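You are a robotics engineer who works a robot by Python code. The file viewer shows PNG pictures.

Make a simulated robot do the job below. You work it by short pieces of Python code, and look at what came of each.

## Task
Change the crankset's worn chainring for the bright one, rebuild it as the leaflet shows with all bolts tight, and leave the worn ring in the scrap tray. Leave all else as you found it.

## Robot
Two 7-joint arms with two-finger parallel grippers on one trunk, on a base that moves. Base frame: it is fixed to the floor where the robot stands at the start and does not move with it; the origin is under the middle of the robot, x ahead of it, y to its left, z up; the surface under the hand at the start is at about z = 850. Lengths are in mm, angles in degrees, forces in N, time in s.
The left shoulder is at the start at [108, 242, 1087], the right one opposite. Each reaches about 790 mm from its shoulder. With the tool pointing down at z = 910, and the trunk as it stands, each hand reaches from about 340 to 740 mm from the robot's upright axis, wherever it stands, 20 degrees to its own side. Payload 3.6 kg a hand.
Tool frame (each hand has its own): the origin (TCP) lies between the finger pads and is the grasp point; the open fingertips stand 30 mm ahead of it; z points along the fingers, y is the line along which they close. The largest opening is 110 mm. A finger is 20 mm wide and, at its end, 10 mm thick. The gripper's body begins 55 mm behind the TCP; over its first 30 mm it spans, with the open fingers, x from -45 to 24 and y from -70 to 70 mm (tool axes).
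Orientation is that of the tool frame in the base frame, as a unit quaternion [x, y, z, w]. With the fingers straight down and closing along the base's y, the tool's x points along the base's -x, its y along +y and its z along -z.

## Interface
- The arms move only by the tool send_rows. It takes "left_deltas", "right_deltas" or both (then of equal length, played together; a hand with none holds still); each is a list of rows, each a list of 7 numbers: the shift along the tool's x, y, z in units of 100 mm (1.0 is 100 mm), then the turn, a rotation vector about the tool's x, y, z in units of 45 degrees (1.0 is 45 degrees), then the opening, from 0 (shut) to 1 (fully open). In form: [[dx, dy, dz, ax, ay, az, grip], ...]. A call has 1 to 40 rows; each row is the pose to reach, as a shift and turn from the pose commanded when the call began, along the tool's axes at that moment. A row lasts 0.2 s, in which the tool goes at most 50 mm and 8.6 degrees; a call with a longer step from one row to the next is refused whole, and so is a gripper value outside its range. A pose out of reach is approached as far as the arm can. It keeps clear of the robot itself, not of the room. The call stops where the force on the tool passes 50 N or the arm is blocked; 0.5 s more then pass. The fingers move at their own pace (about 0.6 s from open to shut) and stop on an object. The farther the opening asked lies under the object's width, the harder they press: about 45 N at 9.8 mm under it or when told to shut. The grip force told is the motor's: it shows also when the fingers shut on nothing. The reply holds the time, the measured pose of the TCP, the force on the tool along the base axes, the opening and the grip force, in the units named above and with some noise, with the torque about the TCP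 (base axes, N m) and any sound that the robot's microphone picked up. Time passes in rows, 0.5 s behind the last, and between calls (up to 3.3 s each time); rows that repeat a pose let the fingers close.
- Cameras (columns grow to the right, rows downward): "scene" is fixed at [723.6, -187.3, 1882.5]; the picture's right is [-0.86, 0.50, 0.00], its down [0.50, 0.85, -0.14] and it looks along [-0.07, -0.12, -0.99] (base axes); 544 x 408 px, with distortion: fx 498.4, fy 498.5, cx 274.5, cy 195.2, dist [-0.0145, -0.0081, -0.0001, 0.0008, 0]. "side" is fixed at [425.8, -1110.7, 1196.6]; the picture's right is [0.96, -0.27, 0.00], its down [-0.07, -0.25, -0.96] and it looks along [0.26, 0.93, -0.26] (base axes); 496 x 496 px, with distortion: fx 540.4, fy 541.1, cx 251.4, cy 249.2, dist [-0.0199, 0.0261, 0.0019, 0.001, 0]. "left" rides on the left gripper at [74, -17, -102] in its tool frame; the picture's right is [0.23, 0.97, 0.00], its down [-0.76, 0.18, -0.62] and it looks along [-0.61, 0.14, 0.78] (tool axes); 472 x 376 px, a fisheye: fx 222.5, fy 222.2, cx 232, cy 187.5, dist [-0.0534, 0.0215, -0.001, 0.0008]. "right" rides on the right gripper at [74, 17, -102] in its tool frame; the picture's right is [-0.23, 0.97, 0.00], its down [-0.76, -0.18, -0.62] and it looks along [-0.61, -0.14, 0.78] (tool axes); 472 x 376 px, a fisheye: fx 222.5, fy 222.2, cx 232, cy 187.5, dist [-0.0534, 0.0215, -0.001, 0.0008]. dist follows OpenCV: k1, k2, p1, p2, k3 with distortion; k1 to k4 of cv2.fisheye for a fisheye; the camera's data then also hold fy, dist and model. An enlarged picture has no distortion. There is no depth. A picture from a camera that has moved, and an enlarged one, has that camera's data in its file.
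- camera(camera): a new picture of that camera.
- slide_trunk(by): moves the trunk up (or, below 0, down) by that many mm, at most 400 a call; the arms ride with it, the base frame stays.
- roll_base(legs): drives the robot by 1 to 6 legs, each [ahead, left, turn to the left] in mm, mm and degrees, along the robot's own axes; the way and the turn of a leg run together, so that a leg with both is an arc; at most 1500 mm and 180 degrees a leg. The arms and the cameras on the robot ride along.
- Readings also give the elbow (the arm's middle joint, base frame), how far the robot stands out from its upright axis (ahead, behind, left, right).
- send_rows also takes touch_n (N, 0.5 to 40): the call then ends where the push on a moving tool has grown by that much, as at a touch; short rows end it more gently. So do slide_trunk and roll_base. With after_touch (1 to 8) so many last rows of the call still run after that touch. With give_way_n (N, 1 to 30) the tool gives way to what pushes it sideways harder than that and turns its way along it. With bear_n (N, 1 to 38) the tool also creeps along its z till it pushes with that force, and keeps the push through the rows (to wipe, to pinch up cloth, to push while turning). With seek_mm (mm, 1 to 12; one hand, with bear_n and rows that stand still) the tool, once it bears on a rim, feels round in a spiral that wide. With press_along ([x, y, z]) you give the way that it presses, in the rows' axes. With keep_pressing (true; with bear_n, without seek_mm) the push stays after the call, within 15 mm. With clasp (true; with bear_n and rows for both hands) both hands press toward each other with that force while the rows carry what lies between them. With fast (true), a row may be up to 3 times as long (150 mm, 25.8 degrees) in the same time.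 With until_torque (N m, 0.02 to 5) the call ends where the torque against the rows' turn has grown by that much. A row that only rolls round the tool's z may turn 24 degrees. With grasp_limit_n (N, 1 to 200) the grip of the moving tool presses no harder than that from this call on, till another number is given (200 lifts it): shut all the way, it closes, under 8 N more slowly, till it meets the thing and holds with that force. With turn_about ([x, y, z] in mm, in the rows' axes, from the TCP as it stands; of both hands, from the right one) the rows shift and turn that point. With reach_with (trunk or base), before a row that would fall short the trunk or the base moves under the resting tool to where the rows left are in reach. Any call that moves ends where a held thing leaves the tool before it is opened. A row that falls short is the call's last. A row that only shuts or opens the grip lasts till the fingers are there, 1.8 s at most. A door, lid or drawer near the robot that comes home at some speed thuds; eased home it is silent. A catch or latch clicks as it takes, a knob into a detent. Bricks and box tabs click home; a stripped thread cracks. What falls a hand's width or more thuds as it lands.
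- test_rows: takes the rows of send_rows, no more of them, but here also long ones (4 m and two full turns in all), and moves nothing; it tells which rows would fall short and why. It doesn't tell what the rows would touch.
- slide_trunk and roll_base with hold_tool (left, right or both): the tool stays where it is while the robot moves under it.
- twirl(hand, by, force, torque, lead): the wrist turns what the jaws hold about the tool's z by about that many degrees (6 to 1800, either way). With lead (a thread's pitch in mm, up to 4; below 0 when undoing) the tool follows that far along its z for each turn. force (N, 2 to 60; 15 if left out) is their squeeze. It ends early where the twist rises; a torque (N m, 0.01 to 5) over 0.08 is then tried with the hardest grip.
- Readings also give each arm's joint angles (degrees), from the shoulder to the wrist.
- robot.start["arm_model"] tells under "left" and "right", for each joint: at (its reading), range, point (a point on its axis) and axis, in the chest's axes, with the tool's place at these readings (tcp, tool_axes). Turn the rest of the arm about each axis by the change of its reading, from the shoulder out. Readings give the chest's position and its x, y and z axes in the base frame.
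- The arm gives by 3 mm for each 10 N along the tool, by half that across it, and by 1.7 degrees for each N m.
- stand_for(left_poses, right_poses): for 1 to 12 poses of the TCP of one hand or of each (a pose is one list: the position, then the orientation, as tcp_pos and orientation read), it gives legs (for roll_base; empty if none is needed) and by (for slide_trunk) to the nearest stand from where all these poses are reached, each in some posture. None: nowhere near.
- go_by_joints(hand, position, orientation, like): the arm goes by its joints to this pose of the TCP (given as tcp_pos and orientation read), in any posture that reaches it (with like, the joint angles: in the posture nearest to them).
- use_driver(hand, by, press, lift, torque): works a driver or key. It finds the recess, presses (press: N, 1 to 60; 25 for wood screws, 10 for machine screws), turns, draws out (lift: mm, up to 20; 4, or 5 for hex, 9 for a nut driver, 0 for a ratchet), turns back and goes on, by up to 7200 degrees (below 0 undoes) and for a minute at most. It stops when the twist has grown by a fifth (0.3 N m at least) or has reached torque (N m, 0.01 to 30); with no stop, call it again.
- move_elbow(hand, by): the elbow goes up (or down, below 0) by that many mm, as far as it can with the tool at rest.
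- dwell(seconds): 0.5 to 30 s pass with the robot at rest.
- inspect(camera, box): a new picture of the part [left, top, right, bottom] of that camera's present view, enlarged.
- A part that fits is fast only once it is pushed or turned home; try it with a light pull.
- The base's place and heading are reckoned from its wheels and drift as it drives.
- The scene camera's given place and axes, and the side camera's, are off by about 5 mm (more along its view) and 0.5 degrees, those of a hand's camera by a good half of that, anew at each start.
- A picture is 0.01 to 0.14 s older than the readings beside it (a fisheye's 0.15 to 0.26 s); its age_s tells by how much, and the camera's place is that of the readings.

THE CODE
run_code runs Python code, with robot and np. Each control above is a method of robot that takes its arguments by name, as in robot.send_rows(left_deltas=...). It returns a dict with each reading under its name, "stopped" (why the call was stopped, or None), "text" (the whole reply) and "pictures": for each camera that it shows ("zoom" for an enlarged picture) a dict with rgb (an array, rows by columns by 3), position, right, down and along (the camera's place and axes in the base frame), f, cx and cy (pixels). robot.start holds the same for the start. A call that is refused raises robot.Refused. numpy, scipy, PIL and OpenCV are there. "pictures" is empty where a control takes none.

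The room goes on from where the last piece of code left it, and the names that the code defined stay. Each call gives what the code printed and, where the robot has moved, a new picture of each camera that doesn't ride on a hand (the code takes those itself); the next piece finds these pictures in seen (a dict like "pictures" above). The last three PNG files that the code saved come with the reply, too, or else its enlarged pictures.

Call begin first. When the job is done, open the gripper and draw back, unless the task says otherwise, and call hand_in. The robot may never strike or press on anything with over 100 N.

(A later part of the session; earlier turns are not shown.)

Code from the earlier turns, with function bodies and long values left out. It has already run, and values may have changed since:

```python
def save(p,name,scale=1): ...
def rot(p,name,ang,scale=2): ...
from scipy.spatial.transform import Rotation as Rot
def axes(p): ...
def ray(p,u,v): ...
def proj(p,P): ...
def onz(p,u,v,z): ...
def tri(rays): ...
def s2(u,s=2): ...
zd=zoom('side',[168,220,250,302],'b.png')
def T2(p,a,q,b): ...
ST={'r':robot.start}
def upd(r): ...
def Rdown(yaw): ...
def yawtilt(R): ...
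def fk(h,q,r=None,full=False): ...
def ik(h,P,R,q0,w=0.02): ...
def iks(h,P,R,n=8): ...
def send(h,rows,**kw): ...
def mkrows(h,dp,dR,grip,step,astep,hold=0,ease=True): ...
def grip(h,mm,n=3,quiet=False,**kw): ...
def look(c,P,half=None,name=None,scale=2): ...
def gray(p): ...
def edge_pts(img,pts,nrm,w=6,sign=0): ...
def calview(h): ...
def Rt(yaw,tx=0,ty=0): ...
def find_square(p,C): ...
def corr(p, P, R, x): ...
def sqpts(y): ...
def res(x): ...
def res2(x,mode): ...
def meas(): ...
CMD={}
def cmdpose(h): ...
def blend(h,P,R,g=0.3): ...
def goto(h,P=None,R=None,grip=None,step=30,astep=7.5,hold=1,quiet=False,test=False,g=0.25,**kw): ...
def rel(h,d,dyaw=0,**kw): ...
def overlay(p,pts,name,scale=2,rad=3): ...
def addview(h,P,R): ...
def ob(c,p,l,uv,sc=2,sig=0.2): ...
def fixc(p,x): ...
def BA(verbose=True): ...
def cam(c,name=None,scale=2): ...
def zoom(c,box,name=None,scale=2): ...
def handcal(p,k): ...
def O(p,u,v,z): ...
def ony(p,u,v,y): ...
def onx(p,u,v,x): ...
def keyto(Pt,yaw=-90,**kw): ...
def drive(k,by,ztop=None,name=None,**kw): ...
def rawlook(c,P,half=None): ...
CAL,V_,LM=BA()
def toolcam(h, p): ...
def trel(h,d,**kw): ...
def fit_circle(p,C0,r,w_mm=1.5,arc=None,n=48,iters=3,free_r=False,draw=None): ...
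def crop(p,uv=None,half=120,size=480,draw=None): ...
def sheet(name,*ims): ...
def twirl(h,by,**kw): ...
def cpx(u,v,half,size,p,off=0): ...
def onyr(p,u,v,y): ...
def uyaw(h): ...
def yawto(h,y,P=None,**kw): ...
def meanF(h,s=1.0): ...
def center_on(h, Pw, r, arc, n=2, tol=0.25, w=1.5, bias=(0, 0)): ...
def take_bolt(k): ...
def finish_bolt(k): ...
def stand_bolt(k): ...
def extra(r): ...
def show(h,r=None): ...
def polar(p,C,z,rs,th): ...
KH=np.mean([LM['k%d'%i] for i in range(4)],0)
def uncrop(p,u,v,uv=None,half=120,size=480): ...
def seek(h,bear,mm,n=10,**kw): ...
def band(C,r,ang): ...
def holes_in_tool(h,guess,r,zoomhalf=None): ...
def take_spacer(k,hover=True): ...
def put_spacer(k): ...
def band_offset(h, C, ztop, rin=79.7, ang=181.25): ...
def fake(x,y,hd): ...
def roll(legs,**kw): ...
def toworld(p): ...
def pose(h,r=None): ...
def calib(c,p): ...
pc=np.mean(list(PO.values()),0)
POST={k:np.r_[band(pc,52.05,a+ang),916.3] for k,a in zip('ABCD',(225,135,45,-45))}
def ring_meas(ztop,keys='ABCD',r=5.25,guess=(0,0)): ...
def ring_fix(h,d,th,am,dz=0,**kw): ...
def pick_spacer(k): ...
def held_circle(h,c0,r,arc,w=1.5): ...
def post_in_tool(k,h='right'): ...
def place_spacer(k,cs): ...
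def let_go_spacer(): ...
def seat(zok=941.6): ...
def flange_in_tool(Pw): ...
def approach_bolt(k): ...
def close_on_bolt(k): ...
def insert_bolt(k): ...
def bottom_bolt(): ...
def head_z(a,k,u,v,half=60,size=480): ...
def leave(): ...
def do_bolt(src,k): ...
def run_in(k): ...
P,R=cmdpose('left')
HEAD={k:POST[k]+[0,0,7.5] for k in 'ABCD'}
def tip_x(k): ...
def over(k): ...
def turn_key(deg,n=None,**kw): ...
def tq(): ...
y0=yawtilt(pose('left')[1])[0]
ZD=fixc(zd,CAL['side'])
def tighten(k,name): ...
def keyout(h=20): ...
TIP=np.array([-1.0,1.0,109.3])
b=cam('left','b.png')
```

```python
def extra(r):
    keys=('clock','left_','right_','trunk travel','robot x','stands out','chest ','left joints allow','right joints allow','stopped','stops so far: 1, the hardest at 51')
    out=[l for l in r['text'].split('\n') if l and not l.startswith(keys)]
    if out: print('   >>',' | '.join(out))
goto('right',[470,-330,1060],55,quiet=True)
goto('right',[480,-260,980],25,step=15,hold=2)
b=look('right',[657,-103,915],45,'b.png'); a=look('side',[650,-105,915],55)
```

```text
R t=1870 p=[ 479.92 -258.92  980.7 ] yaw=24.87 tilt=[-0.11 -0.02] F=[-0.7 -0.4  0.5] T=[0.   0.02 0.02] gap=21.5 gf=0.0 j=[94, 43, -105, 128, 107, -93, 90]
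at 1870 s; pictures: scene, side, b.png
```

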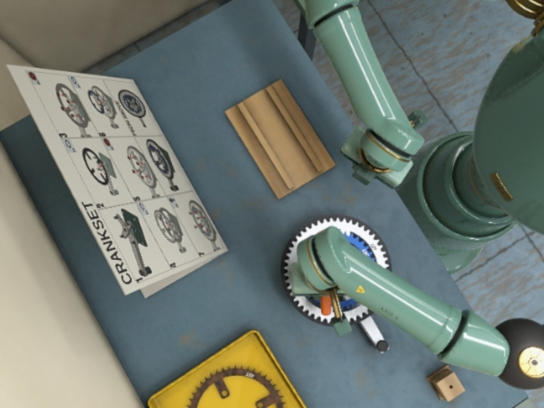

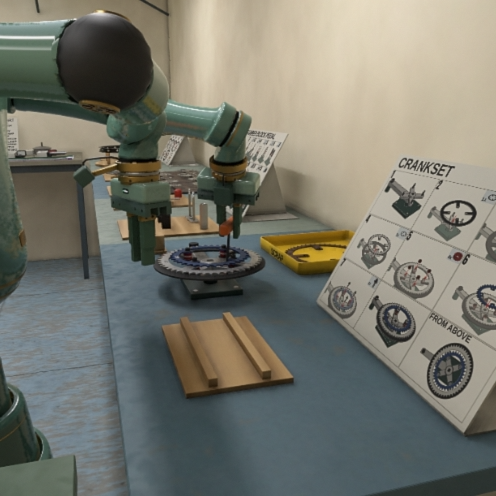

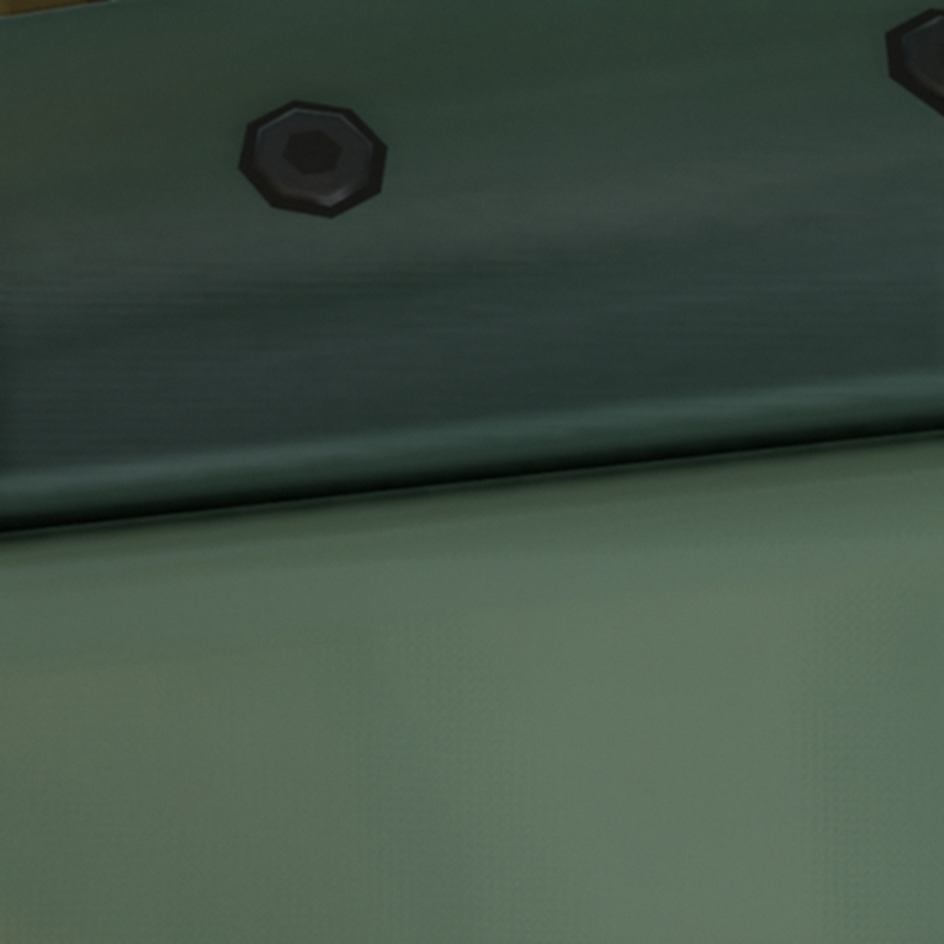

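```python
r=goto('right',[455,-175,975],95,step=12,hold=2)
b=look('right',[657,-103,915],40,'b.png'); a=look('side',[650,-105,915],55)
```

```text
R t=1873 p=[ 454.71 -175.63  975.4 ] yaw=94.74 tilt=[ 0.08 -0.08] F=[-0.7 -0.4  0.4] T=[ 0.02  0.03 -0.01] gap=21.5 gf=0.0 j=[89, 27, -101, 125, 108, -99, 36]
at 1873 s; pictures: scene, side, b.png
```

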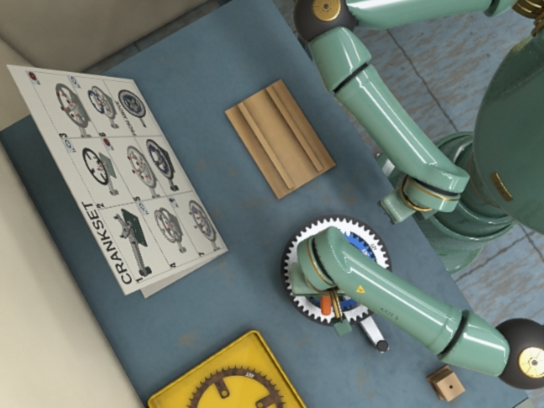

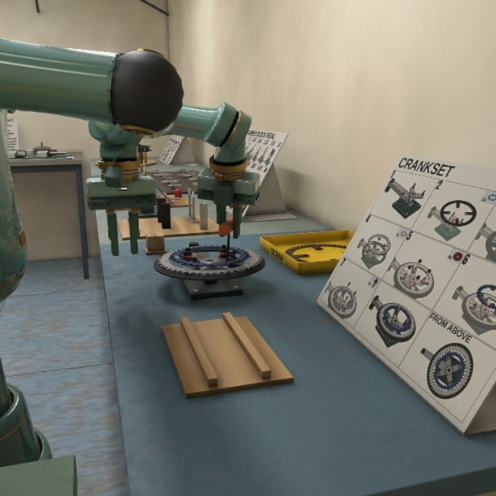

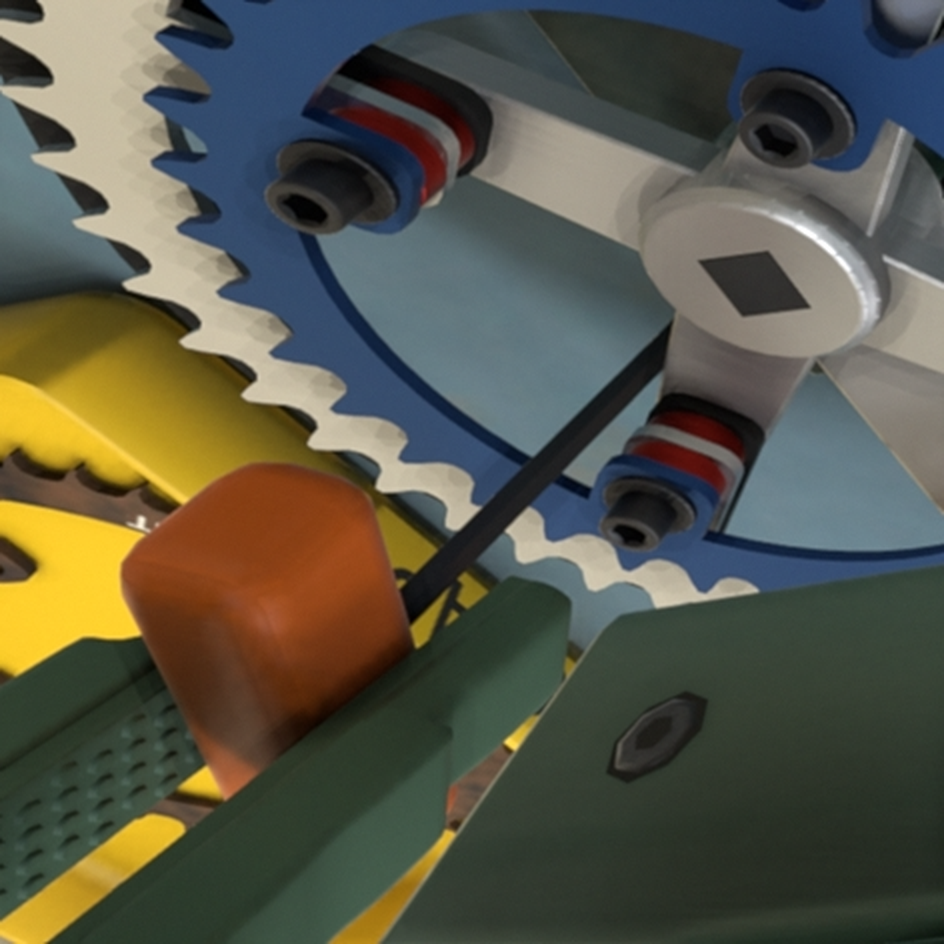

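```python
def plane(p,u1,u2,s=2):
    o,d1=ray(p,s2(u1[0],s),s2(u1[1],s)); _,d2=ray(p,s2(u2[0],s),s2(u2[1],s)); n=np.cross(d1,d2); n/=np.linalg.norm(n); return n,n@o
def line2(pl1,pl2,zs_):
    return [np.linalg.solve([pl1[0],pl2[0],[0,0,1]],[pl1[1],pl2[1],z]) for z in zs_]
print('check bolt C in right cam',O(b,632,537,923.8),POST['C'],'D',O(b,303,209,923.8),POST['D'])
L=line2(plane(b,(420,592),(660,350)),plane(a,(538,345),(526,578)),[950,917,900,890,860,850])
u=np.array([np.cos(np.radians(46.25)),np.sin(np.radians(46.25))]); 
for p in L: q=p[:2]-pc[:2]; print(p,'radial along arm C',round(q@u,1),'across',round(np.cross(u,q),1),'r',round(np.linalg.norm(q),1))
dirk=(L[0]-L[-1])/np.linalg.norm(L[0]-L[-1]); P,R=pose('left'); print(dirk,R.inv().apply(-dirk),R.inv().apply(L[0]-P))
```

```text
check bolt C in right cam [651.6  -84.65 923.8 ] [652.82 -85.14 916.3 ] D [ 653.59 -158.77  923.8 ] [ 654.42 -158.73  916.3 ]
Traceback (most recent call last):
  File "code101", line 9, in <module>
    for p in L: q=p[:2]-pc[:2]; print(p,'radial along arm C',round(q@u,1),'across',round(np.cross(u,q),1),'r',round(np.linalg.norm(q),1))
                                                                                   ~~~~~^^^^^^^^^^^^^^^^^
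TypeError: type numpy.ndarray doesn't define __round__ method
at 1873 s; pictures: none, as the robot has not moved
```

```python
for p in L: q=p[:2]-pc[:2]; print(p,'along arm C %.1f across %.1f r %.1f'%(q@u,u[0]*q[1]-u[1]*q[0],np.linalg.norm(q)))
dirk=(L[0]-L[-1])/np.linalg.norm(L[0]-L[-1]); P,R=pose('left'); print(dirk,R.inv().apply(-dirk),R.inv().apply(L[0]-P))
```

```text
[ 659.4  -103.08  950.  ] along arm C 43.6 across -17.2 r 46.9
[ 657.7  -101.45  917.  ] along arm C 43.6 across -14.8 r 46.1
[ 656.82 -100.61  900.  ] along arm C 43.6 across -13.6 r 45.7
[ 656.3  -100.12  890.  ] along arm C 43.6 across -12.9 r 45.5
[654.76 -98.64 860.  ] along arm C 43.6 across -10.7 r 44.9
[654.24 -98.14 850.  ] along arm C 43.6 across -10.0 r 44.8
[ 0.05 -0.05  1.  ] [-0.27  0.01  0.96] [-4.95 -0.4  25.16]
at 1873 s; pictures: none, as the robot has not moved
```

```python
CMD['left']=pose('left')
r=rel('left',np.array([0.72,-0.69,0])*3+dirk*3,step=0.6,touch_n=4)
if not r['stopped']: r=rel('left',dirk*40,step=2.5,touch_n=4)
if not r['stopped']: r=rel('left',dirk*60,step=4,touch_n=4)
a=look('side',[650,-105,960],70,'a.png',1.5)
```

```text
L t=1875 p=[ 664.16 -105.76  977.6 ] yaw=-120.37 tilt=[ 4.24 16.86] F=[ 1.   0.2 -0.1] T=[-0.02  0.    0.02] gap=17.3 gf=44.7 j=[85, -6, -90, 55, 110, -121, -17]
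L t=1879 p=[ 665.65 -109.77 1017.9 ] yaw=-120.37 tilt=[ 4.24 16.86] F=[ 0.4 -0.1 -0.6] T=[ 0.   -0.02  0.01] gap=17.3 gf=44.8 j=[89, -6, -89, 56, 116, -126, -14]
L t=1884 p=[ 667.64 -112.08 1076.3 ] yaw=-120.44 tilt=[ 4.15 16.79] F=[ 0.  -0.5  0.4] T=[-0.03 -0.01 -0.03] gap=17.3 gf=45.1 j=[96, -7, -88, 55, 125, -132, -12]
at 1884 s; pictures: scene, side, a.png
```

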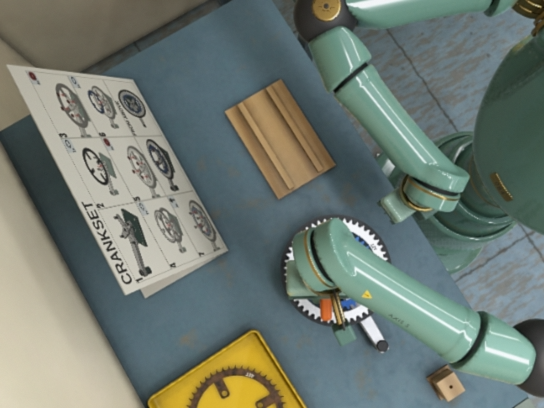

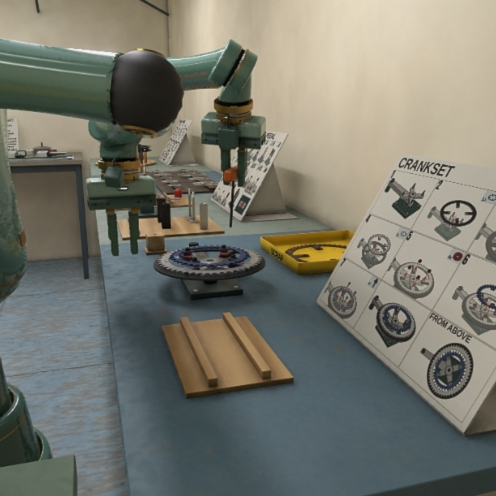

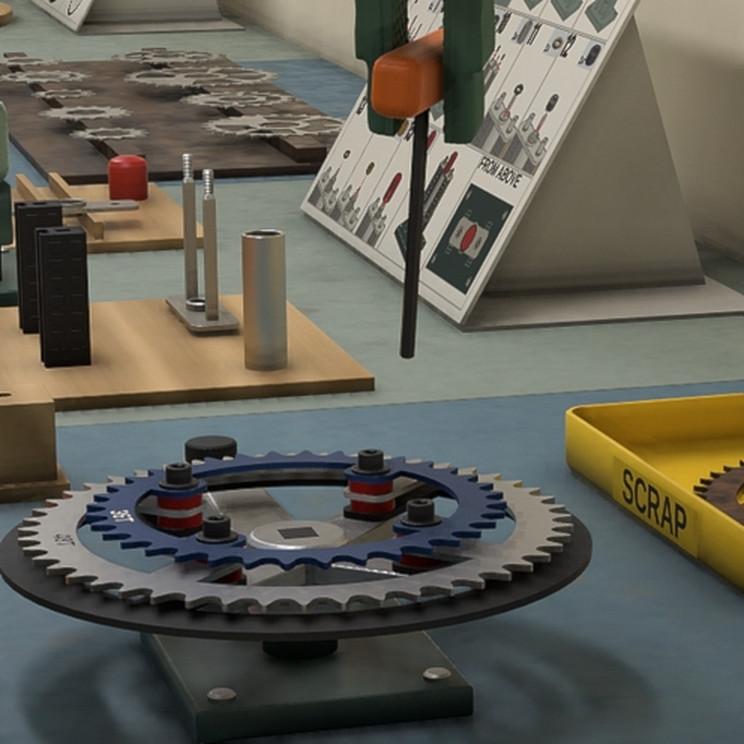

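```python
goto('right',[480,-330,1060],90,quiet=True); goto('right',[500,-450,1200],90,quiet=True)
P,R=cmdpose('left'); dt=np.array([-0.27,0.01,0.96]); dt/=np.linalg.norm(dt); p0=P+R.apply([-4.95,-0.4,25.16]); dw=R.apply(dt)
o,d=ray(a,s2(407,1.5),s2(356,1.5)); tipw,e=tri([(o,d),(p0,dw)]); TIP2=R.inv().apply(tipw-P); print(tipw,e,TIP2)
ax=np.cross(dt,[0,0,1.]); Q=Rot.from_rotvec(ax/np.linalg.norm(ax)*np.arcsin(np.linalg.norm(ax))); Rk=Rdown(-88.5)*Q; print(Rk.apply(dt))
goto('left',[600,30,1085],Rk,step=20,quiet=True)
goto('left',KH+[0,0,40]-Rk.apply(TIP2),Rk,step=20,quiet=True,hold=2)
goto('left',KH+[0,0,10]-Rk.apply(TIP2),Rk,step=6,hold=2)
a=look('side',KH+[0,0,40],None,'a.png'); c=look('scene',KH,None,'b.png')
```

```text
[ 662.59 -105.59  964.97] [np.float64(0.1320147375648937), np.float64(0.1320147375648382)] [-28.74   0.61 109.87]
[-0. -0. -1.]
L t=1895 p=[ 541.04  175.57 1016.6 ] yaw=-88.42 tilt=[-1.16 15.4 ] F=[ 0.1  0.6 -0.6] T=[ 0.01 -0.04  0.01] gap=17.3 gf=45.0 j=[94, 53, -98, 117, 120, -119, 17]
at 1895 s; pictures: scene, side, a.png, b.png
```

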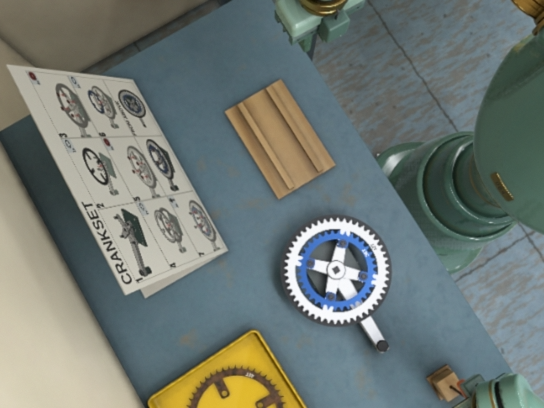

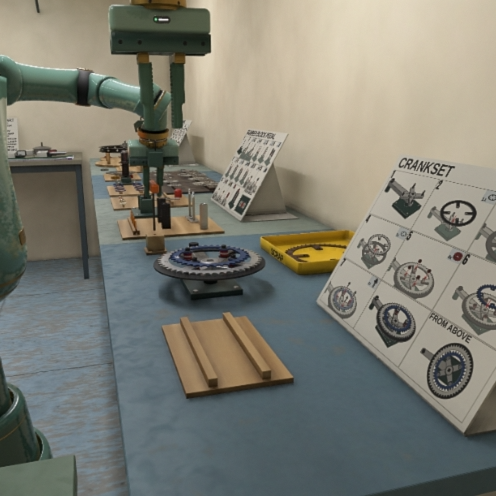

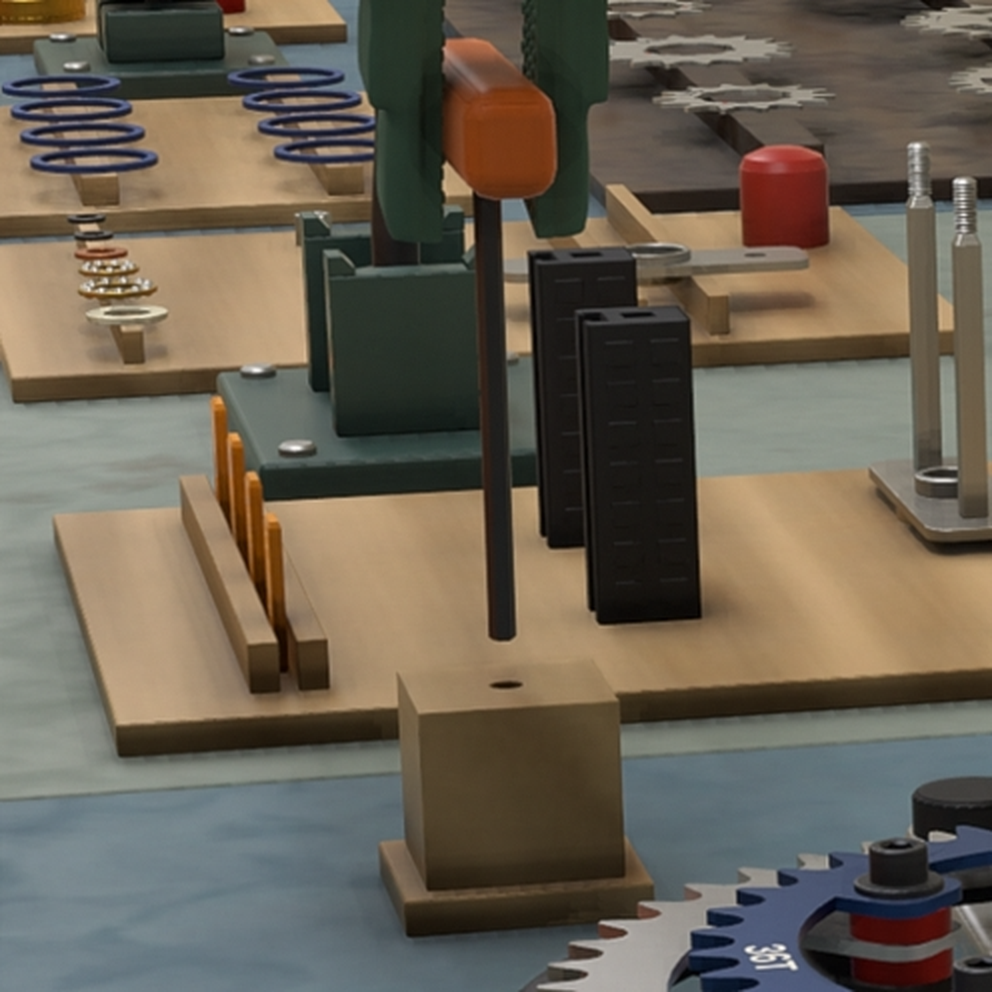

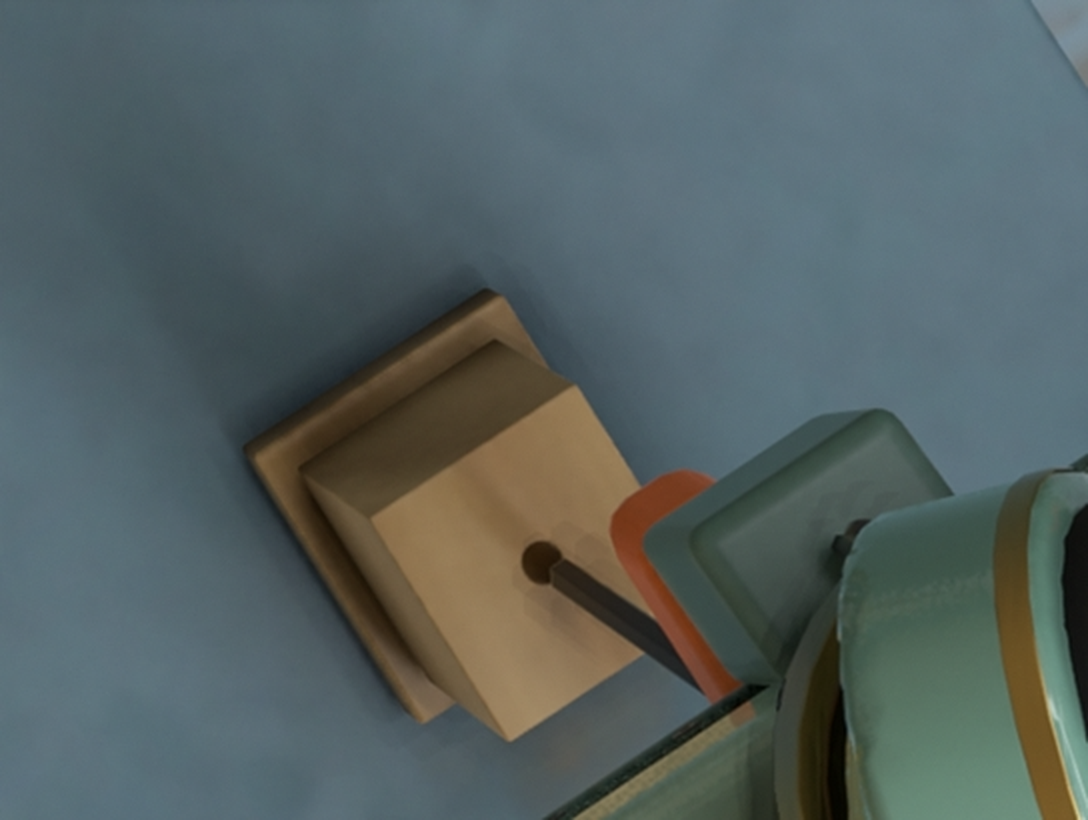

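```python
L=line2(plane(a,(488,215),(502,630)),plane(c,(570,578),(670,648)),[903.5,950]); hole=T2(a,(506,684),c,(542,563)); print(L,hole)
d=hole[0][:2]-L[0][:2]; print(d)
r=rel('left',[d[0],d[1],-7],step=1.5,hold=2,touch_n=3)
a=look('side',KH+[0,0,10]); c=look('scene',KH)
if not r['stopped']: r=rel('left',[0,0,-10],step=0.6,touch_n=2.5)
a2=look('side',KH+[0,0,10]); c2=look('scene',KH)
sheet('a.png',crop(a,half=60,size=360),crop(c,proj(c,KH),half=60,size=360),crop(a2,half=60,size=360),crop(c2,proj(c2,KH),half=60,size=360))
```

```text
[array([539.72, 176.46, 903.5 ]), array([540.3, 175.8, 950. ])] (array([540.3, 176. , 894.6]), array([0.3, 0.3]))
[ 0.58 -0.46]
L t=1897 p=[ 540.93  173.47 1011.  ] yaw=-88.42 tilt=[-1.16 15.4 ] F=[ 0.3 -0.9 -0.1] T=[-0.01 -0.01 -0.03] gap=17.3 gf=45.0 j=[93, 52, -98, 116, 119, -119, 17]
L t=1899 p=[ 540.93  173.47 1007.3 ] yaw=-88.42 tilt=[-1.16 15.4 ] F=[-0.1  0.   0.9] T=[ 0.01 -0.07 -0.02] gap=17.3 gf=45.2 j=[93, 52, -98, 117, 118, -118, 17] STOP=stopped in row 8 (left hand): the force on the tool changed by as much as was asked
at 1899 s; pictures: scene, side, a.png
```

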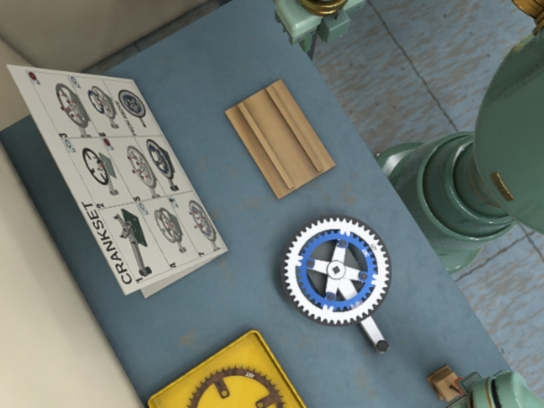

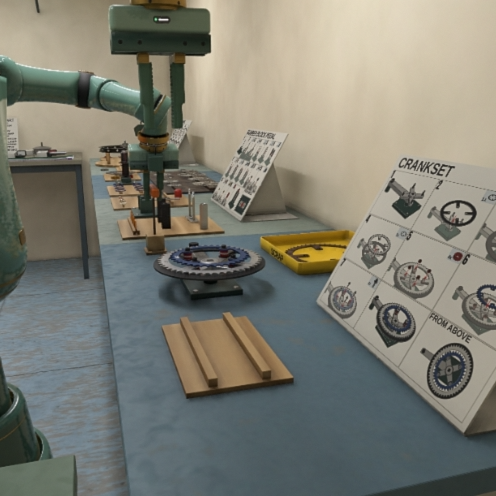

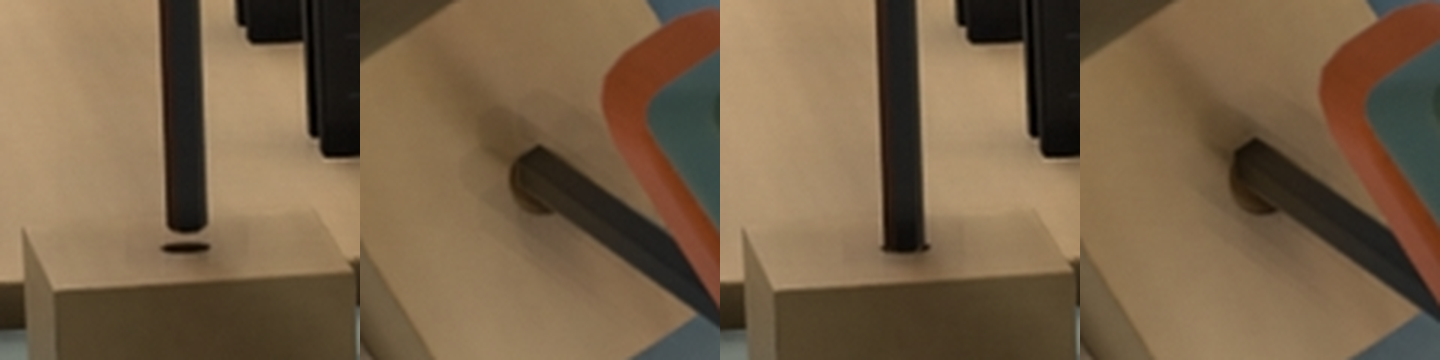

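```python
rel('left',[0,0,1.5],quiet=True); rel('left',[0.6,2.1,0],quiet=True,hold=2)
a=look('side',KH+[0,0,10]); c=look('scene',KH)
r=rel('left',[0,0,-10],step=0.6,touch_n=2.5)
a2=look('side',KH+[0,0,10]); c2=look('scene',KH)
sheet('a.png',crop(a,half=60,size=360),crop(c,proj(c,KH),half=60,size=360),crop(a2,half=60,size=360),crop(c2,proj(c2,KH),half=60,size=360))
```

```text
L t=1904 p=[543.54 175.96 998.9 ] yaw=-88.42 tilt=[-1.16 15.4 ] F=[-1.1 -0.4 -0.3] T=[-0.05  0.04 -0.02] gap=17.3 gf=44.6 j=[92, 52, -98, 116, 117, -118, 16]
at 1904 s; pictures: scene, side, a.png
```

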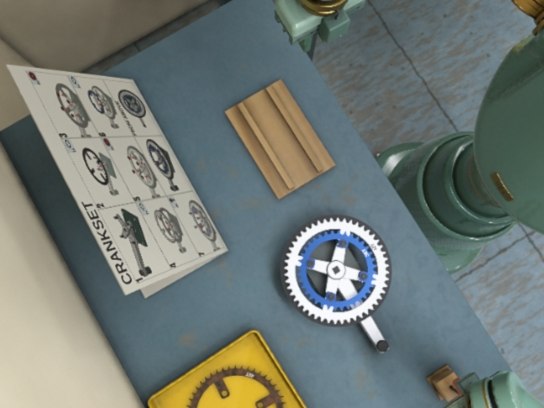

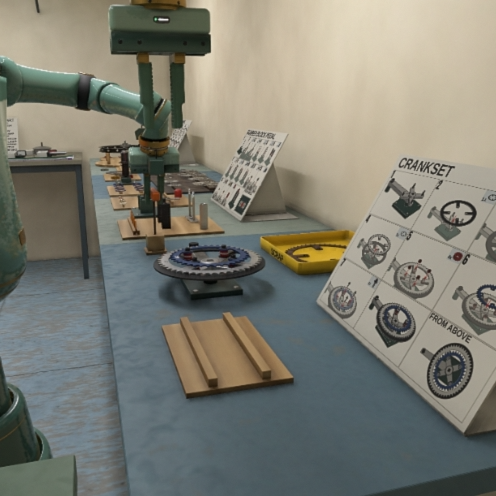

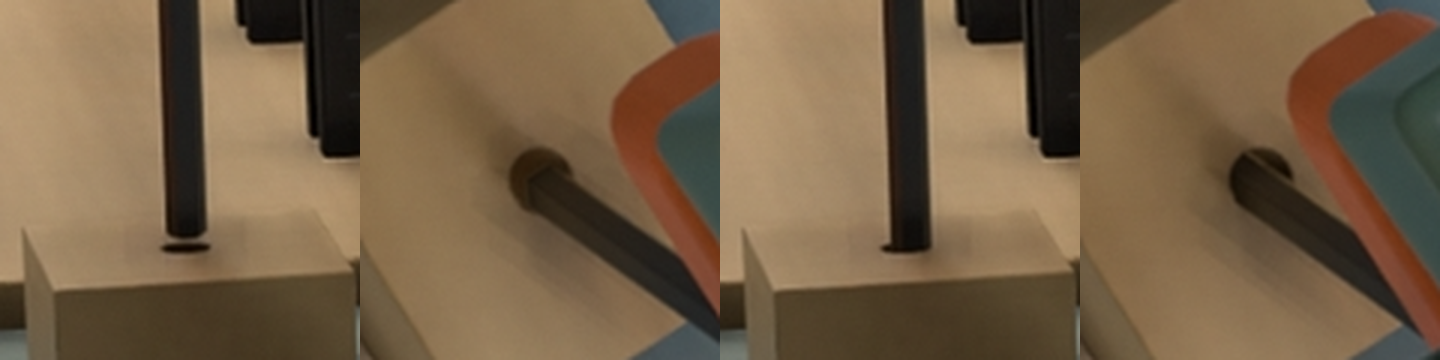

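```python
r=rel('left',[-0.5,0,-24],step=1.2,touch_n=4)
if not r['stopped']: r=rel('left',[0,0,-8],step=0.6,touch_n=3)
print(cmdpose('left')[0])
if pose('left')[0][2]<975:
    grip('left',45,4)
    trel('left',[0,0,-55],step=10,quiet=True)
    goto('left',[520,176,1025],-10,grip=110/110,hold=2)
    k4=look('left',[540,176,930],70,'a.png',1.5); k3=zoom('side',[115,170,197,252],'b.png',1.5)
```

```text
L t=1909 p=[541.55 176.87 975.2 ] yaw=-88.42 tilt=[-1.16 15.4 ] F=[ 0.5  0.6 -1.4] T=[ 0.   -0.04 -0.01] gap=17.3 gf=45.3 j=[88, 52, -98, 115, 112, -115, 15]
L t=1912 p=[542.64 175.76 971.1 ] yaw=-88.51 tilt=[-1.23 15.49] F=[-0.1  0.9  1.2] T=[0.04 0.   0.01] gap=17.3 gf=45.1 j=[87, 52, -98, 114, 111, -114, 14] STOP=stopped in row 12 (left hand): the force on the tool changed by as much as was asked
[542.64 175.76 971.1 ]
L t=1913 p=[542.14 176.26 970.7 ] yaw=-88.44 tilt=[-1.32 15.4 ] F=[0.1 0.4 0.1] T=[0.02 0.   0.  ] gap=45.1 gf=0.1 j=[87, 52, -98, 114, 111, -114, 14]
L t=1919 p=[ 517.64  176.35 1026.1 ] yaw=-10.07 tilt=[0.25 0.21] F=[ 0.6  0.2 -0.2] T=[ 0.   -0.03  0.02] gap=110.0 gf=0.0 j=[99, 64, -102, 123, 117, -99, 80]
at 1919 s; pictures: scene, side, a.png, b.png
```

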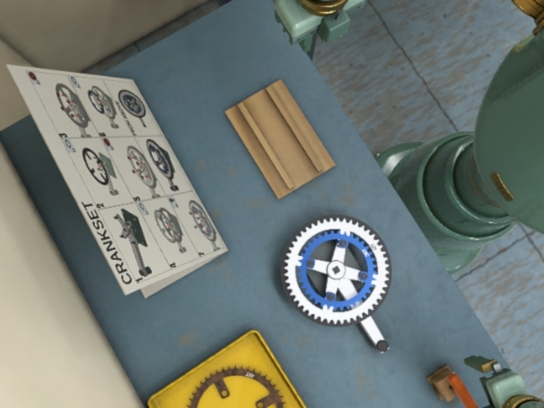

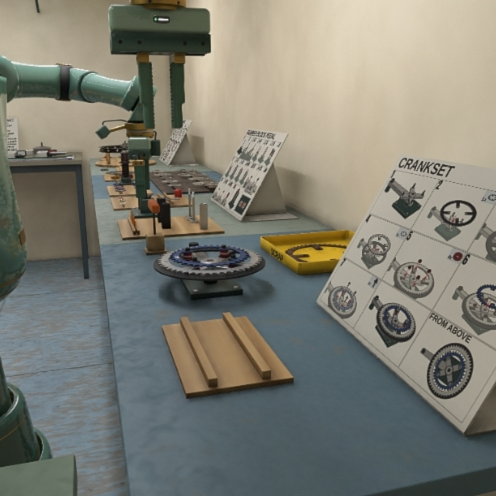

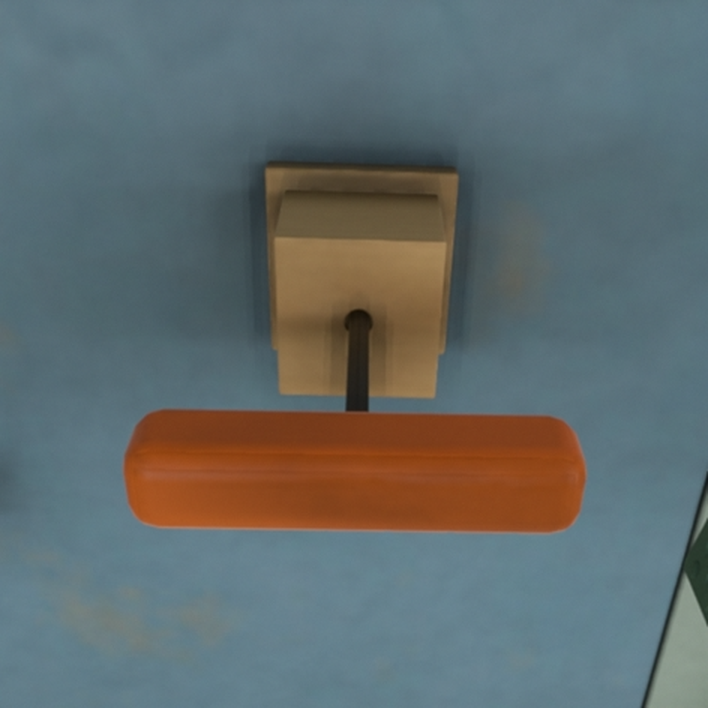

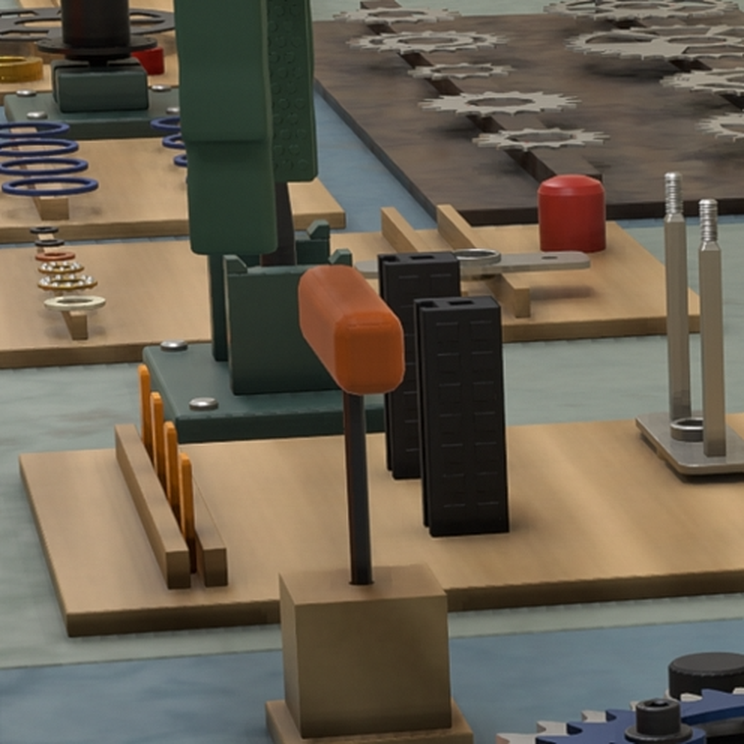

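```python
def f15(u): return (u+.5)/1.5*2-.5
s_lo=ony(k3,f15(361.5),f15(580),176.2); s_hi=ony(k3,f15(354),f15(400),176.2); print(s_lo,s_hi)
hole=O(k4,f15(359),f15(322),893.9); y1=onx(k4,f15(359),f15(330),s_lo[0]); y2=onx(k4,f15(357.5),f15(408),s_hi[0]); print(hole,y1,y2)
e1,e2=O(k4,f15(160),f15(527),971),O(k4,f15(550),f15(532),971); hd=np.degrees(np.arctan2(*(e2-e1)[1::-1])); print('handle dir',hd)
ly=(y2[1]-y1[1])/(y2[2]-y1[2]); lx=(s_hi[0]-s_lo[0])/(s_hi[2]-s_lo[2]); print('lean',np.degrees([lx,ly]))
top=np.array([s_lo[0]+lx*(967-s_lo[2]),176.2+(y1[1]-hole[1])+ly*(967-y1[2]),967.]); print(top)
Rk=Rot.from_euler('xy',[-np.degrees(ly),np.degrees(lx)],degrees=True)*Rdown(hd-180); print(yawtilt(Rk))
goto('left',top+[0,0,55],Rk,grip=45/110,quiet=True,hold=2)
goto('left',top+[0,0,20],Rk,step=10,hold=2,quiet=True)
goto('left',top,Rk,step=6,hold=2)
k6=zoom('side',[115,170,197,252],'b.png',1.5); k5=look('left',KH+[0,0,40],60,'a.png',1.5)
```

```text
[540.03 176.2  895.23] [540.33 176.2  944.29]
[541.49 175.96 893.9 ] [540.03 175.98 902.07] [540.33 176.06 940.83]
handle dir 92.12496649075368
lean [0.34 0.12]
[540.46 176.36 967.  ]
(np.float64(-87.87432488073843), array([-0.34, -0.12]))
L t=1925 p=[541.14 176.57 965.6 ] yaw=-88.09 tilt=[-0.32 -0.33] F=[-0.4 -0.1  0. ] T=[-0.01 -0.01  0.02] gap=45.0 gf=0.1 j=[83, 60, -92, 115, 108, -96, -3]
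at 1925 s; pictures: scene, side, b.png, a.png
```

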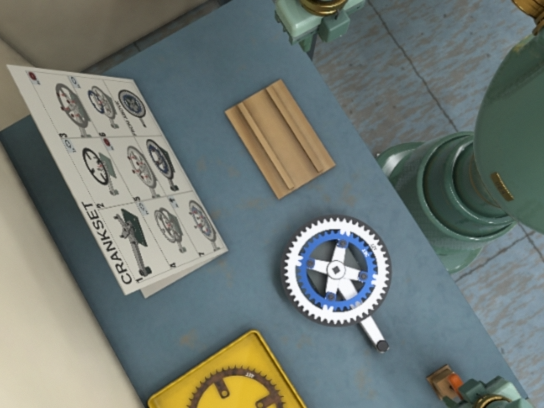

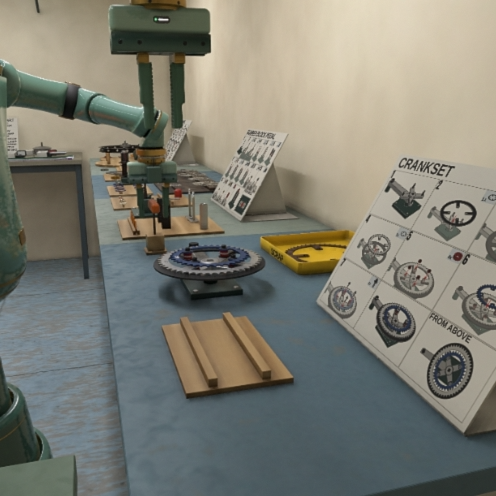

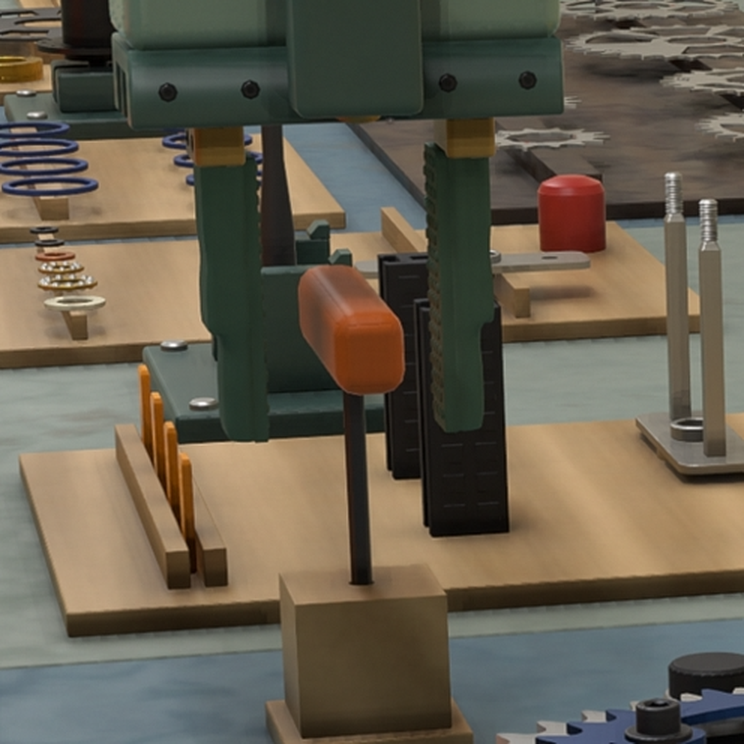

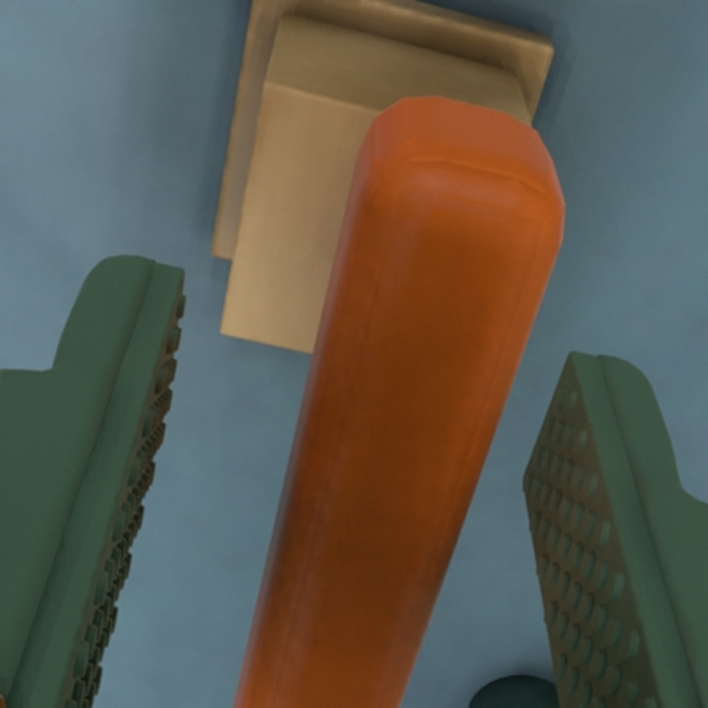

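```python
grip('left',0,5,grasp_limit_n=15)
grip('left',0,4,grasp_limit_n=200)
r=rel('left',[0,0,20],step=4,touch_n=10)
if not r['stopped']: r=rel('left',[0,0,28],step=4,touch_n=10,hold=2)
a=look('side',KH+[0,0,40]); c=look('scene',KH)
sheet('a.png',crop(a,half=248,size=744),crop(c,proj(c,KH),half=124,size=744))
```

```text
L t=1928 p=[541.04 176.07 966.1 ] yaw=-87.93 tilt=[-0.24  0.08] F=[-0.1  0.   0.4] T=[0.07 0.   0.01] gap=17.7 gf=12.0 j=[83, 60, -92, 115, 108, -97, -3]
L t=1929 p=[540.94 176.37 965.7 ] yaw=-87.93 tilt=[-0.24  0.08] F=[-0.6 -0.5  0.9] T=[-0.03 -0.02 -0.01] gap=17.2 gf=44.2 j=[83, 60, -92, 115, 108, -97, -3]
L t=1931 p=[541.35 176.77 987.2 ] yaw=-87.93 tilt=[-0.41  0.24] F=[ 1.6  0.  -1.4] T=[ 0.05 -0.04  0.  ] gap=17.2 gf=44.2 j=[86, 61, -92, 116, 112, -100, -1]
L t=1934 p=[ 538.94  176.07 1014.3 ] yaw=-87.93 tilt=[-0.33  0.16] F=[ 0.5 -0.3 -1.3] T=[-0.01  0.   -0.01] gap=17.2 gf=44.4 j=[89, 61, -91, 118, 117, -103, 1]
at 1934 s; pictures: scene, side, a.png
```

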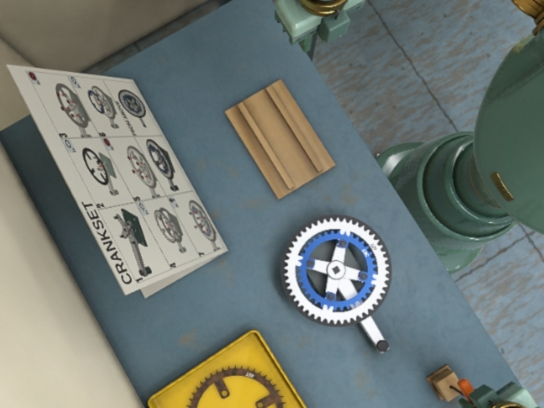

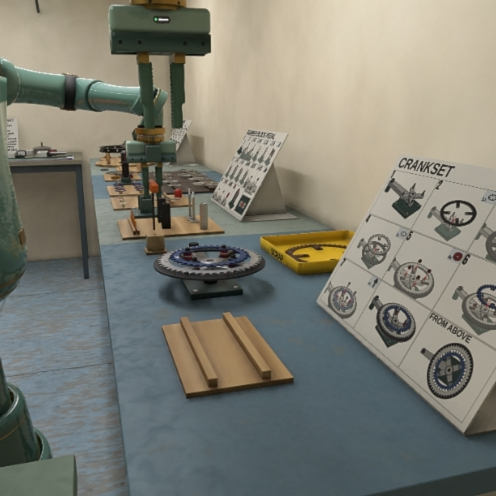

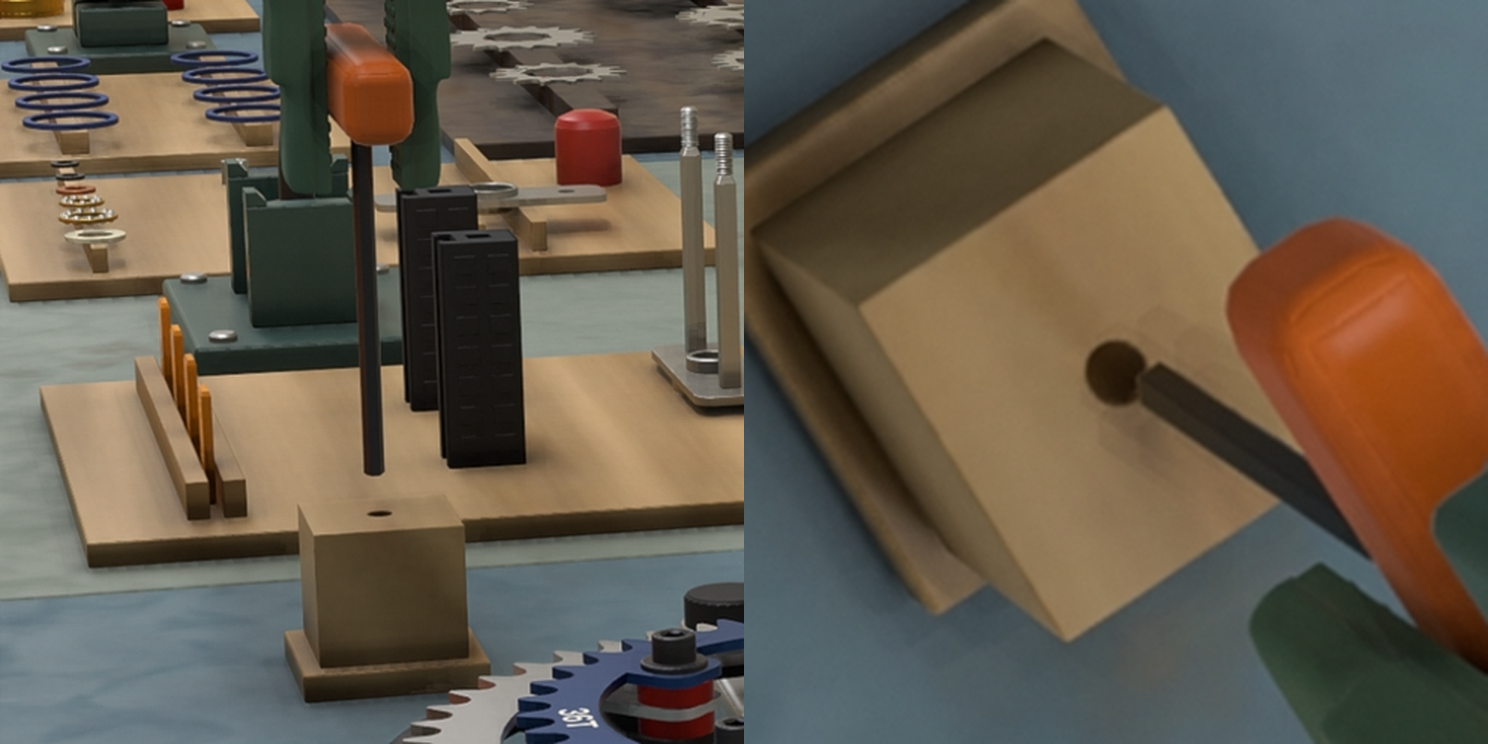

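```python
def pl1(p,u1,u2):
    o,d1=ray(p,*u1); _,d2=ray(p,*u2); n=np.cross(d1,d2); n/=np.linalg.norm(n); return n,n@o
ua=lambda u,v: uncrop(a,u,v,half=248,size=744); uc=lambda u,v: uncrop(c,u,v,proj(c,KH),124,744)
ztip=onyr(a,*ua(373.5,472),176)[2]
L=line2(pl1(a,ua(361.5,155),ua(373.5,468)),pl1(c,uc(1165,390),uc(1330,500)),[ztip,960]); P,R=cmdpose('left'); Pm,Rm=pose('left')
print(L,P,[R.inv().apply(x-P) for x in L],[Rm.inv().apply(x-Pm) for x in L])
TIP=np.array([-0.3,0,109.0])
rel('left',[0,0,50],quiet=True); goto('left',[600,20,1085],-90,quiet=True); keyto(HEAD['C']+[0,0,45],-90,quiet=True)
a=over('C'); sheet('a.png',crop(a,half=70,draw=[proj(a,HEAD['C'])]))
```

```text
[array([538.98, 175.85, 906.02]), array([539.37, 174.62, 960.  ])] [ 540.63  176.41 1014.65] [array([ -0.19,  -1.03, 108.64]), array([-1.59, -1.  , 54.66])] [array([ -0.54,   0.63, 108.27]), array([-1.63,  0.68, 54.29])]
L t=1941 p=[ 653.04  -83.93 1038.2 ] yaw=-89.80 tilt=[0.16 0.  ] F=[0.  0.5 0.1] T=[-0.02  0.04  0.  ] gap=17.2 gf=44.5 j=[94, 9, -92, 73, 123, -105, 7]
at 1941 s; pictures: scene, side, a.png
```

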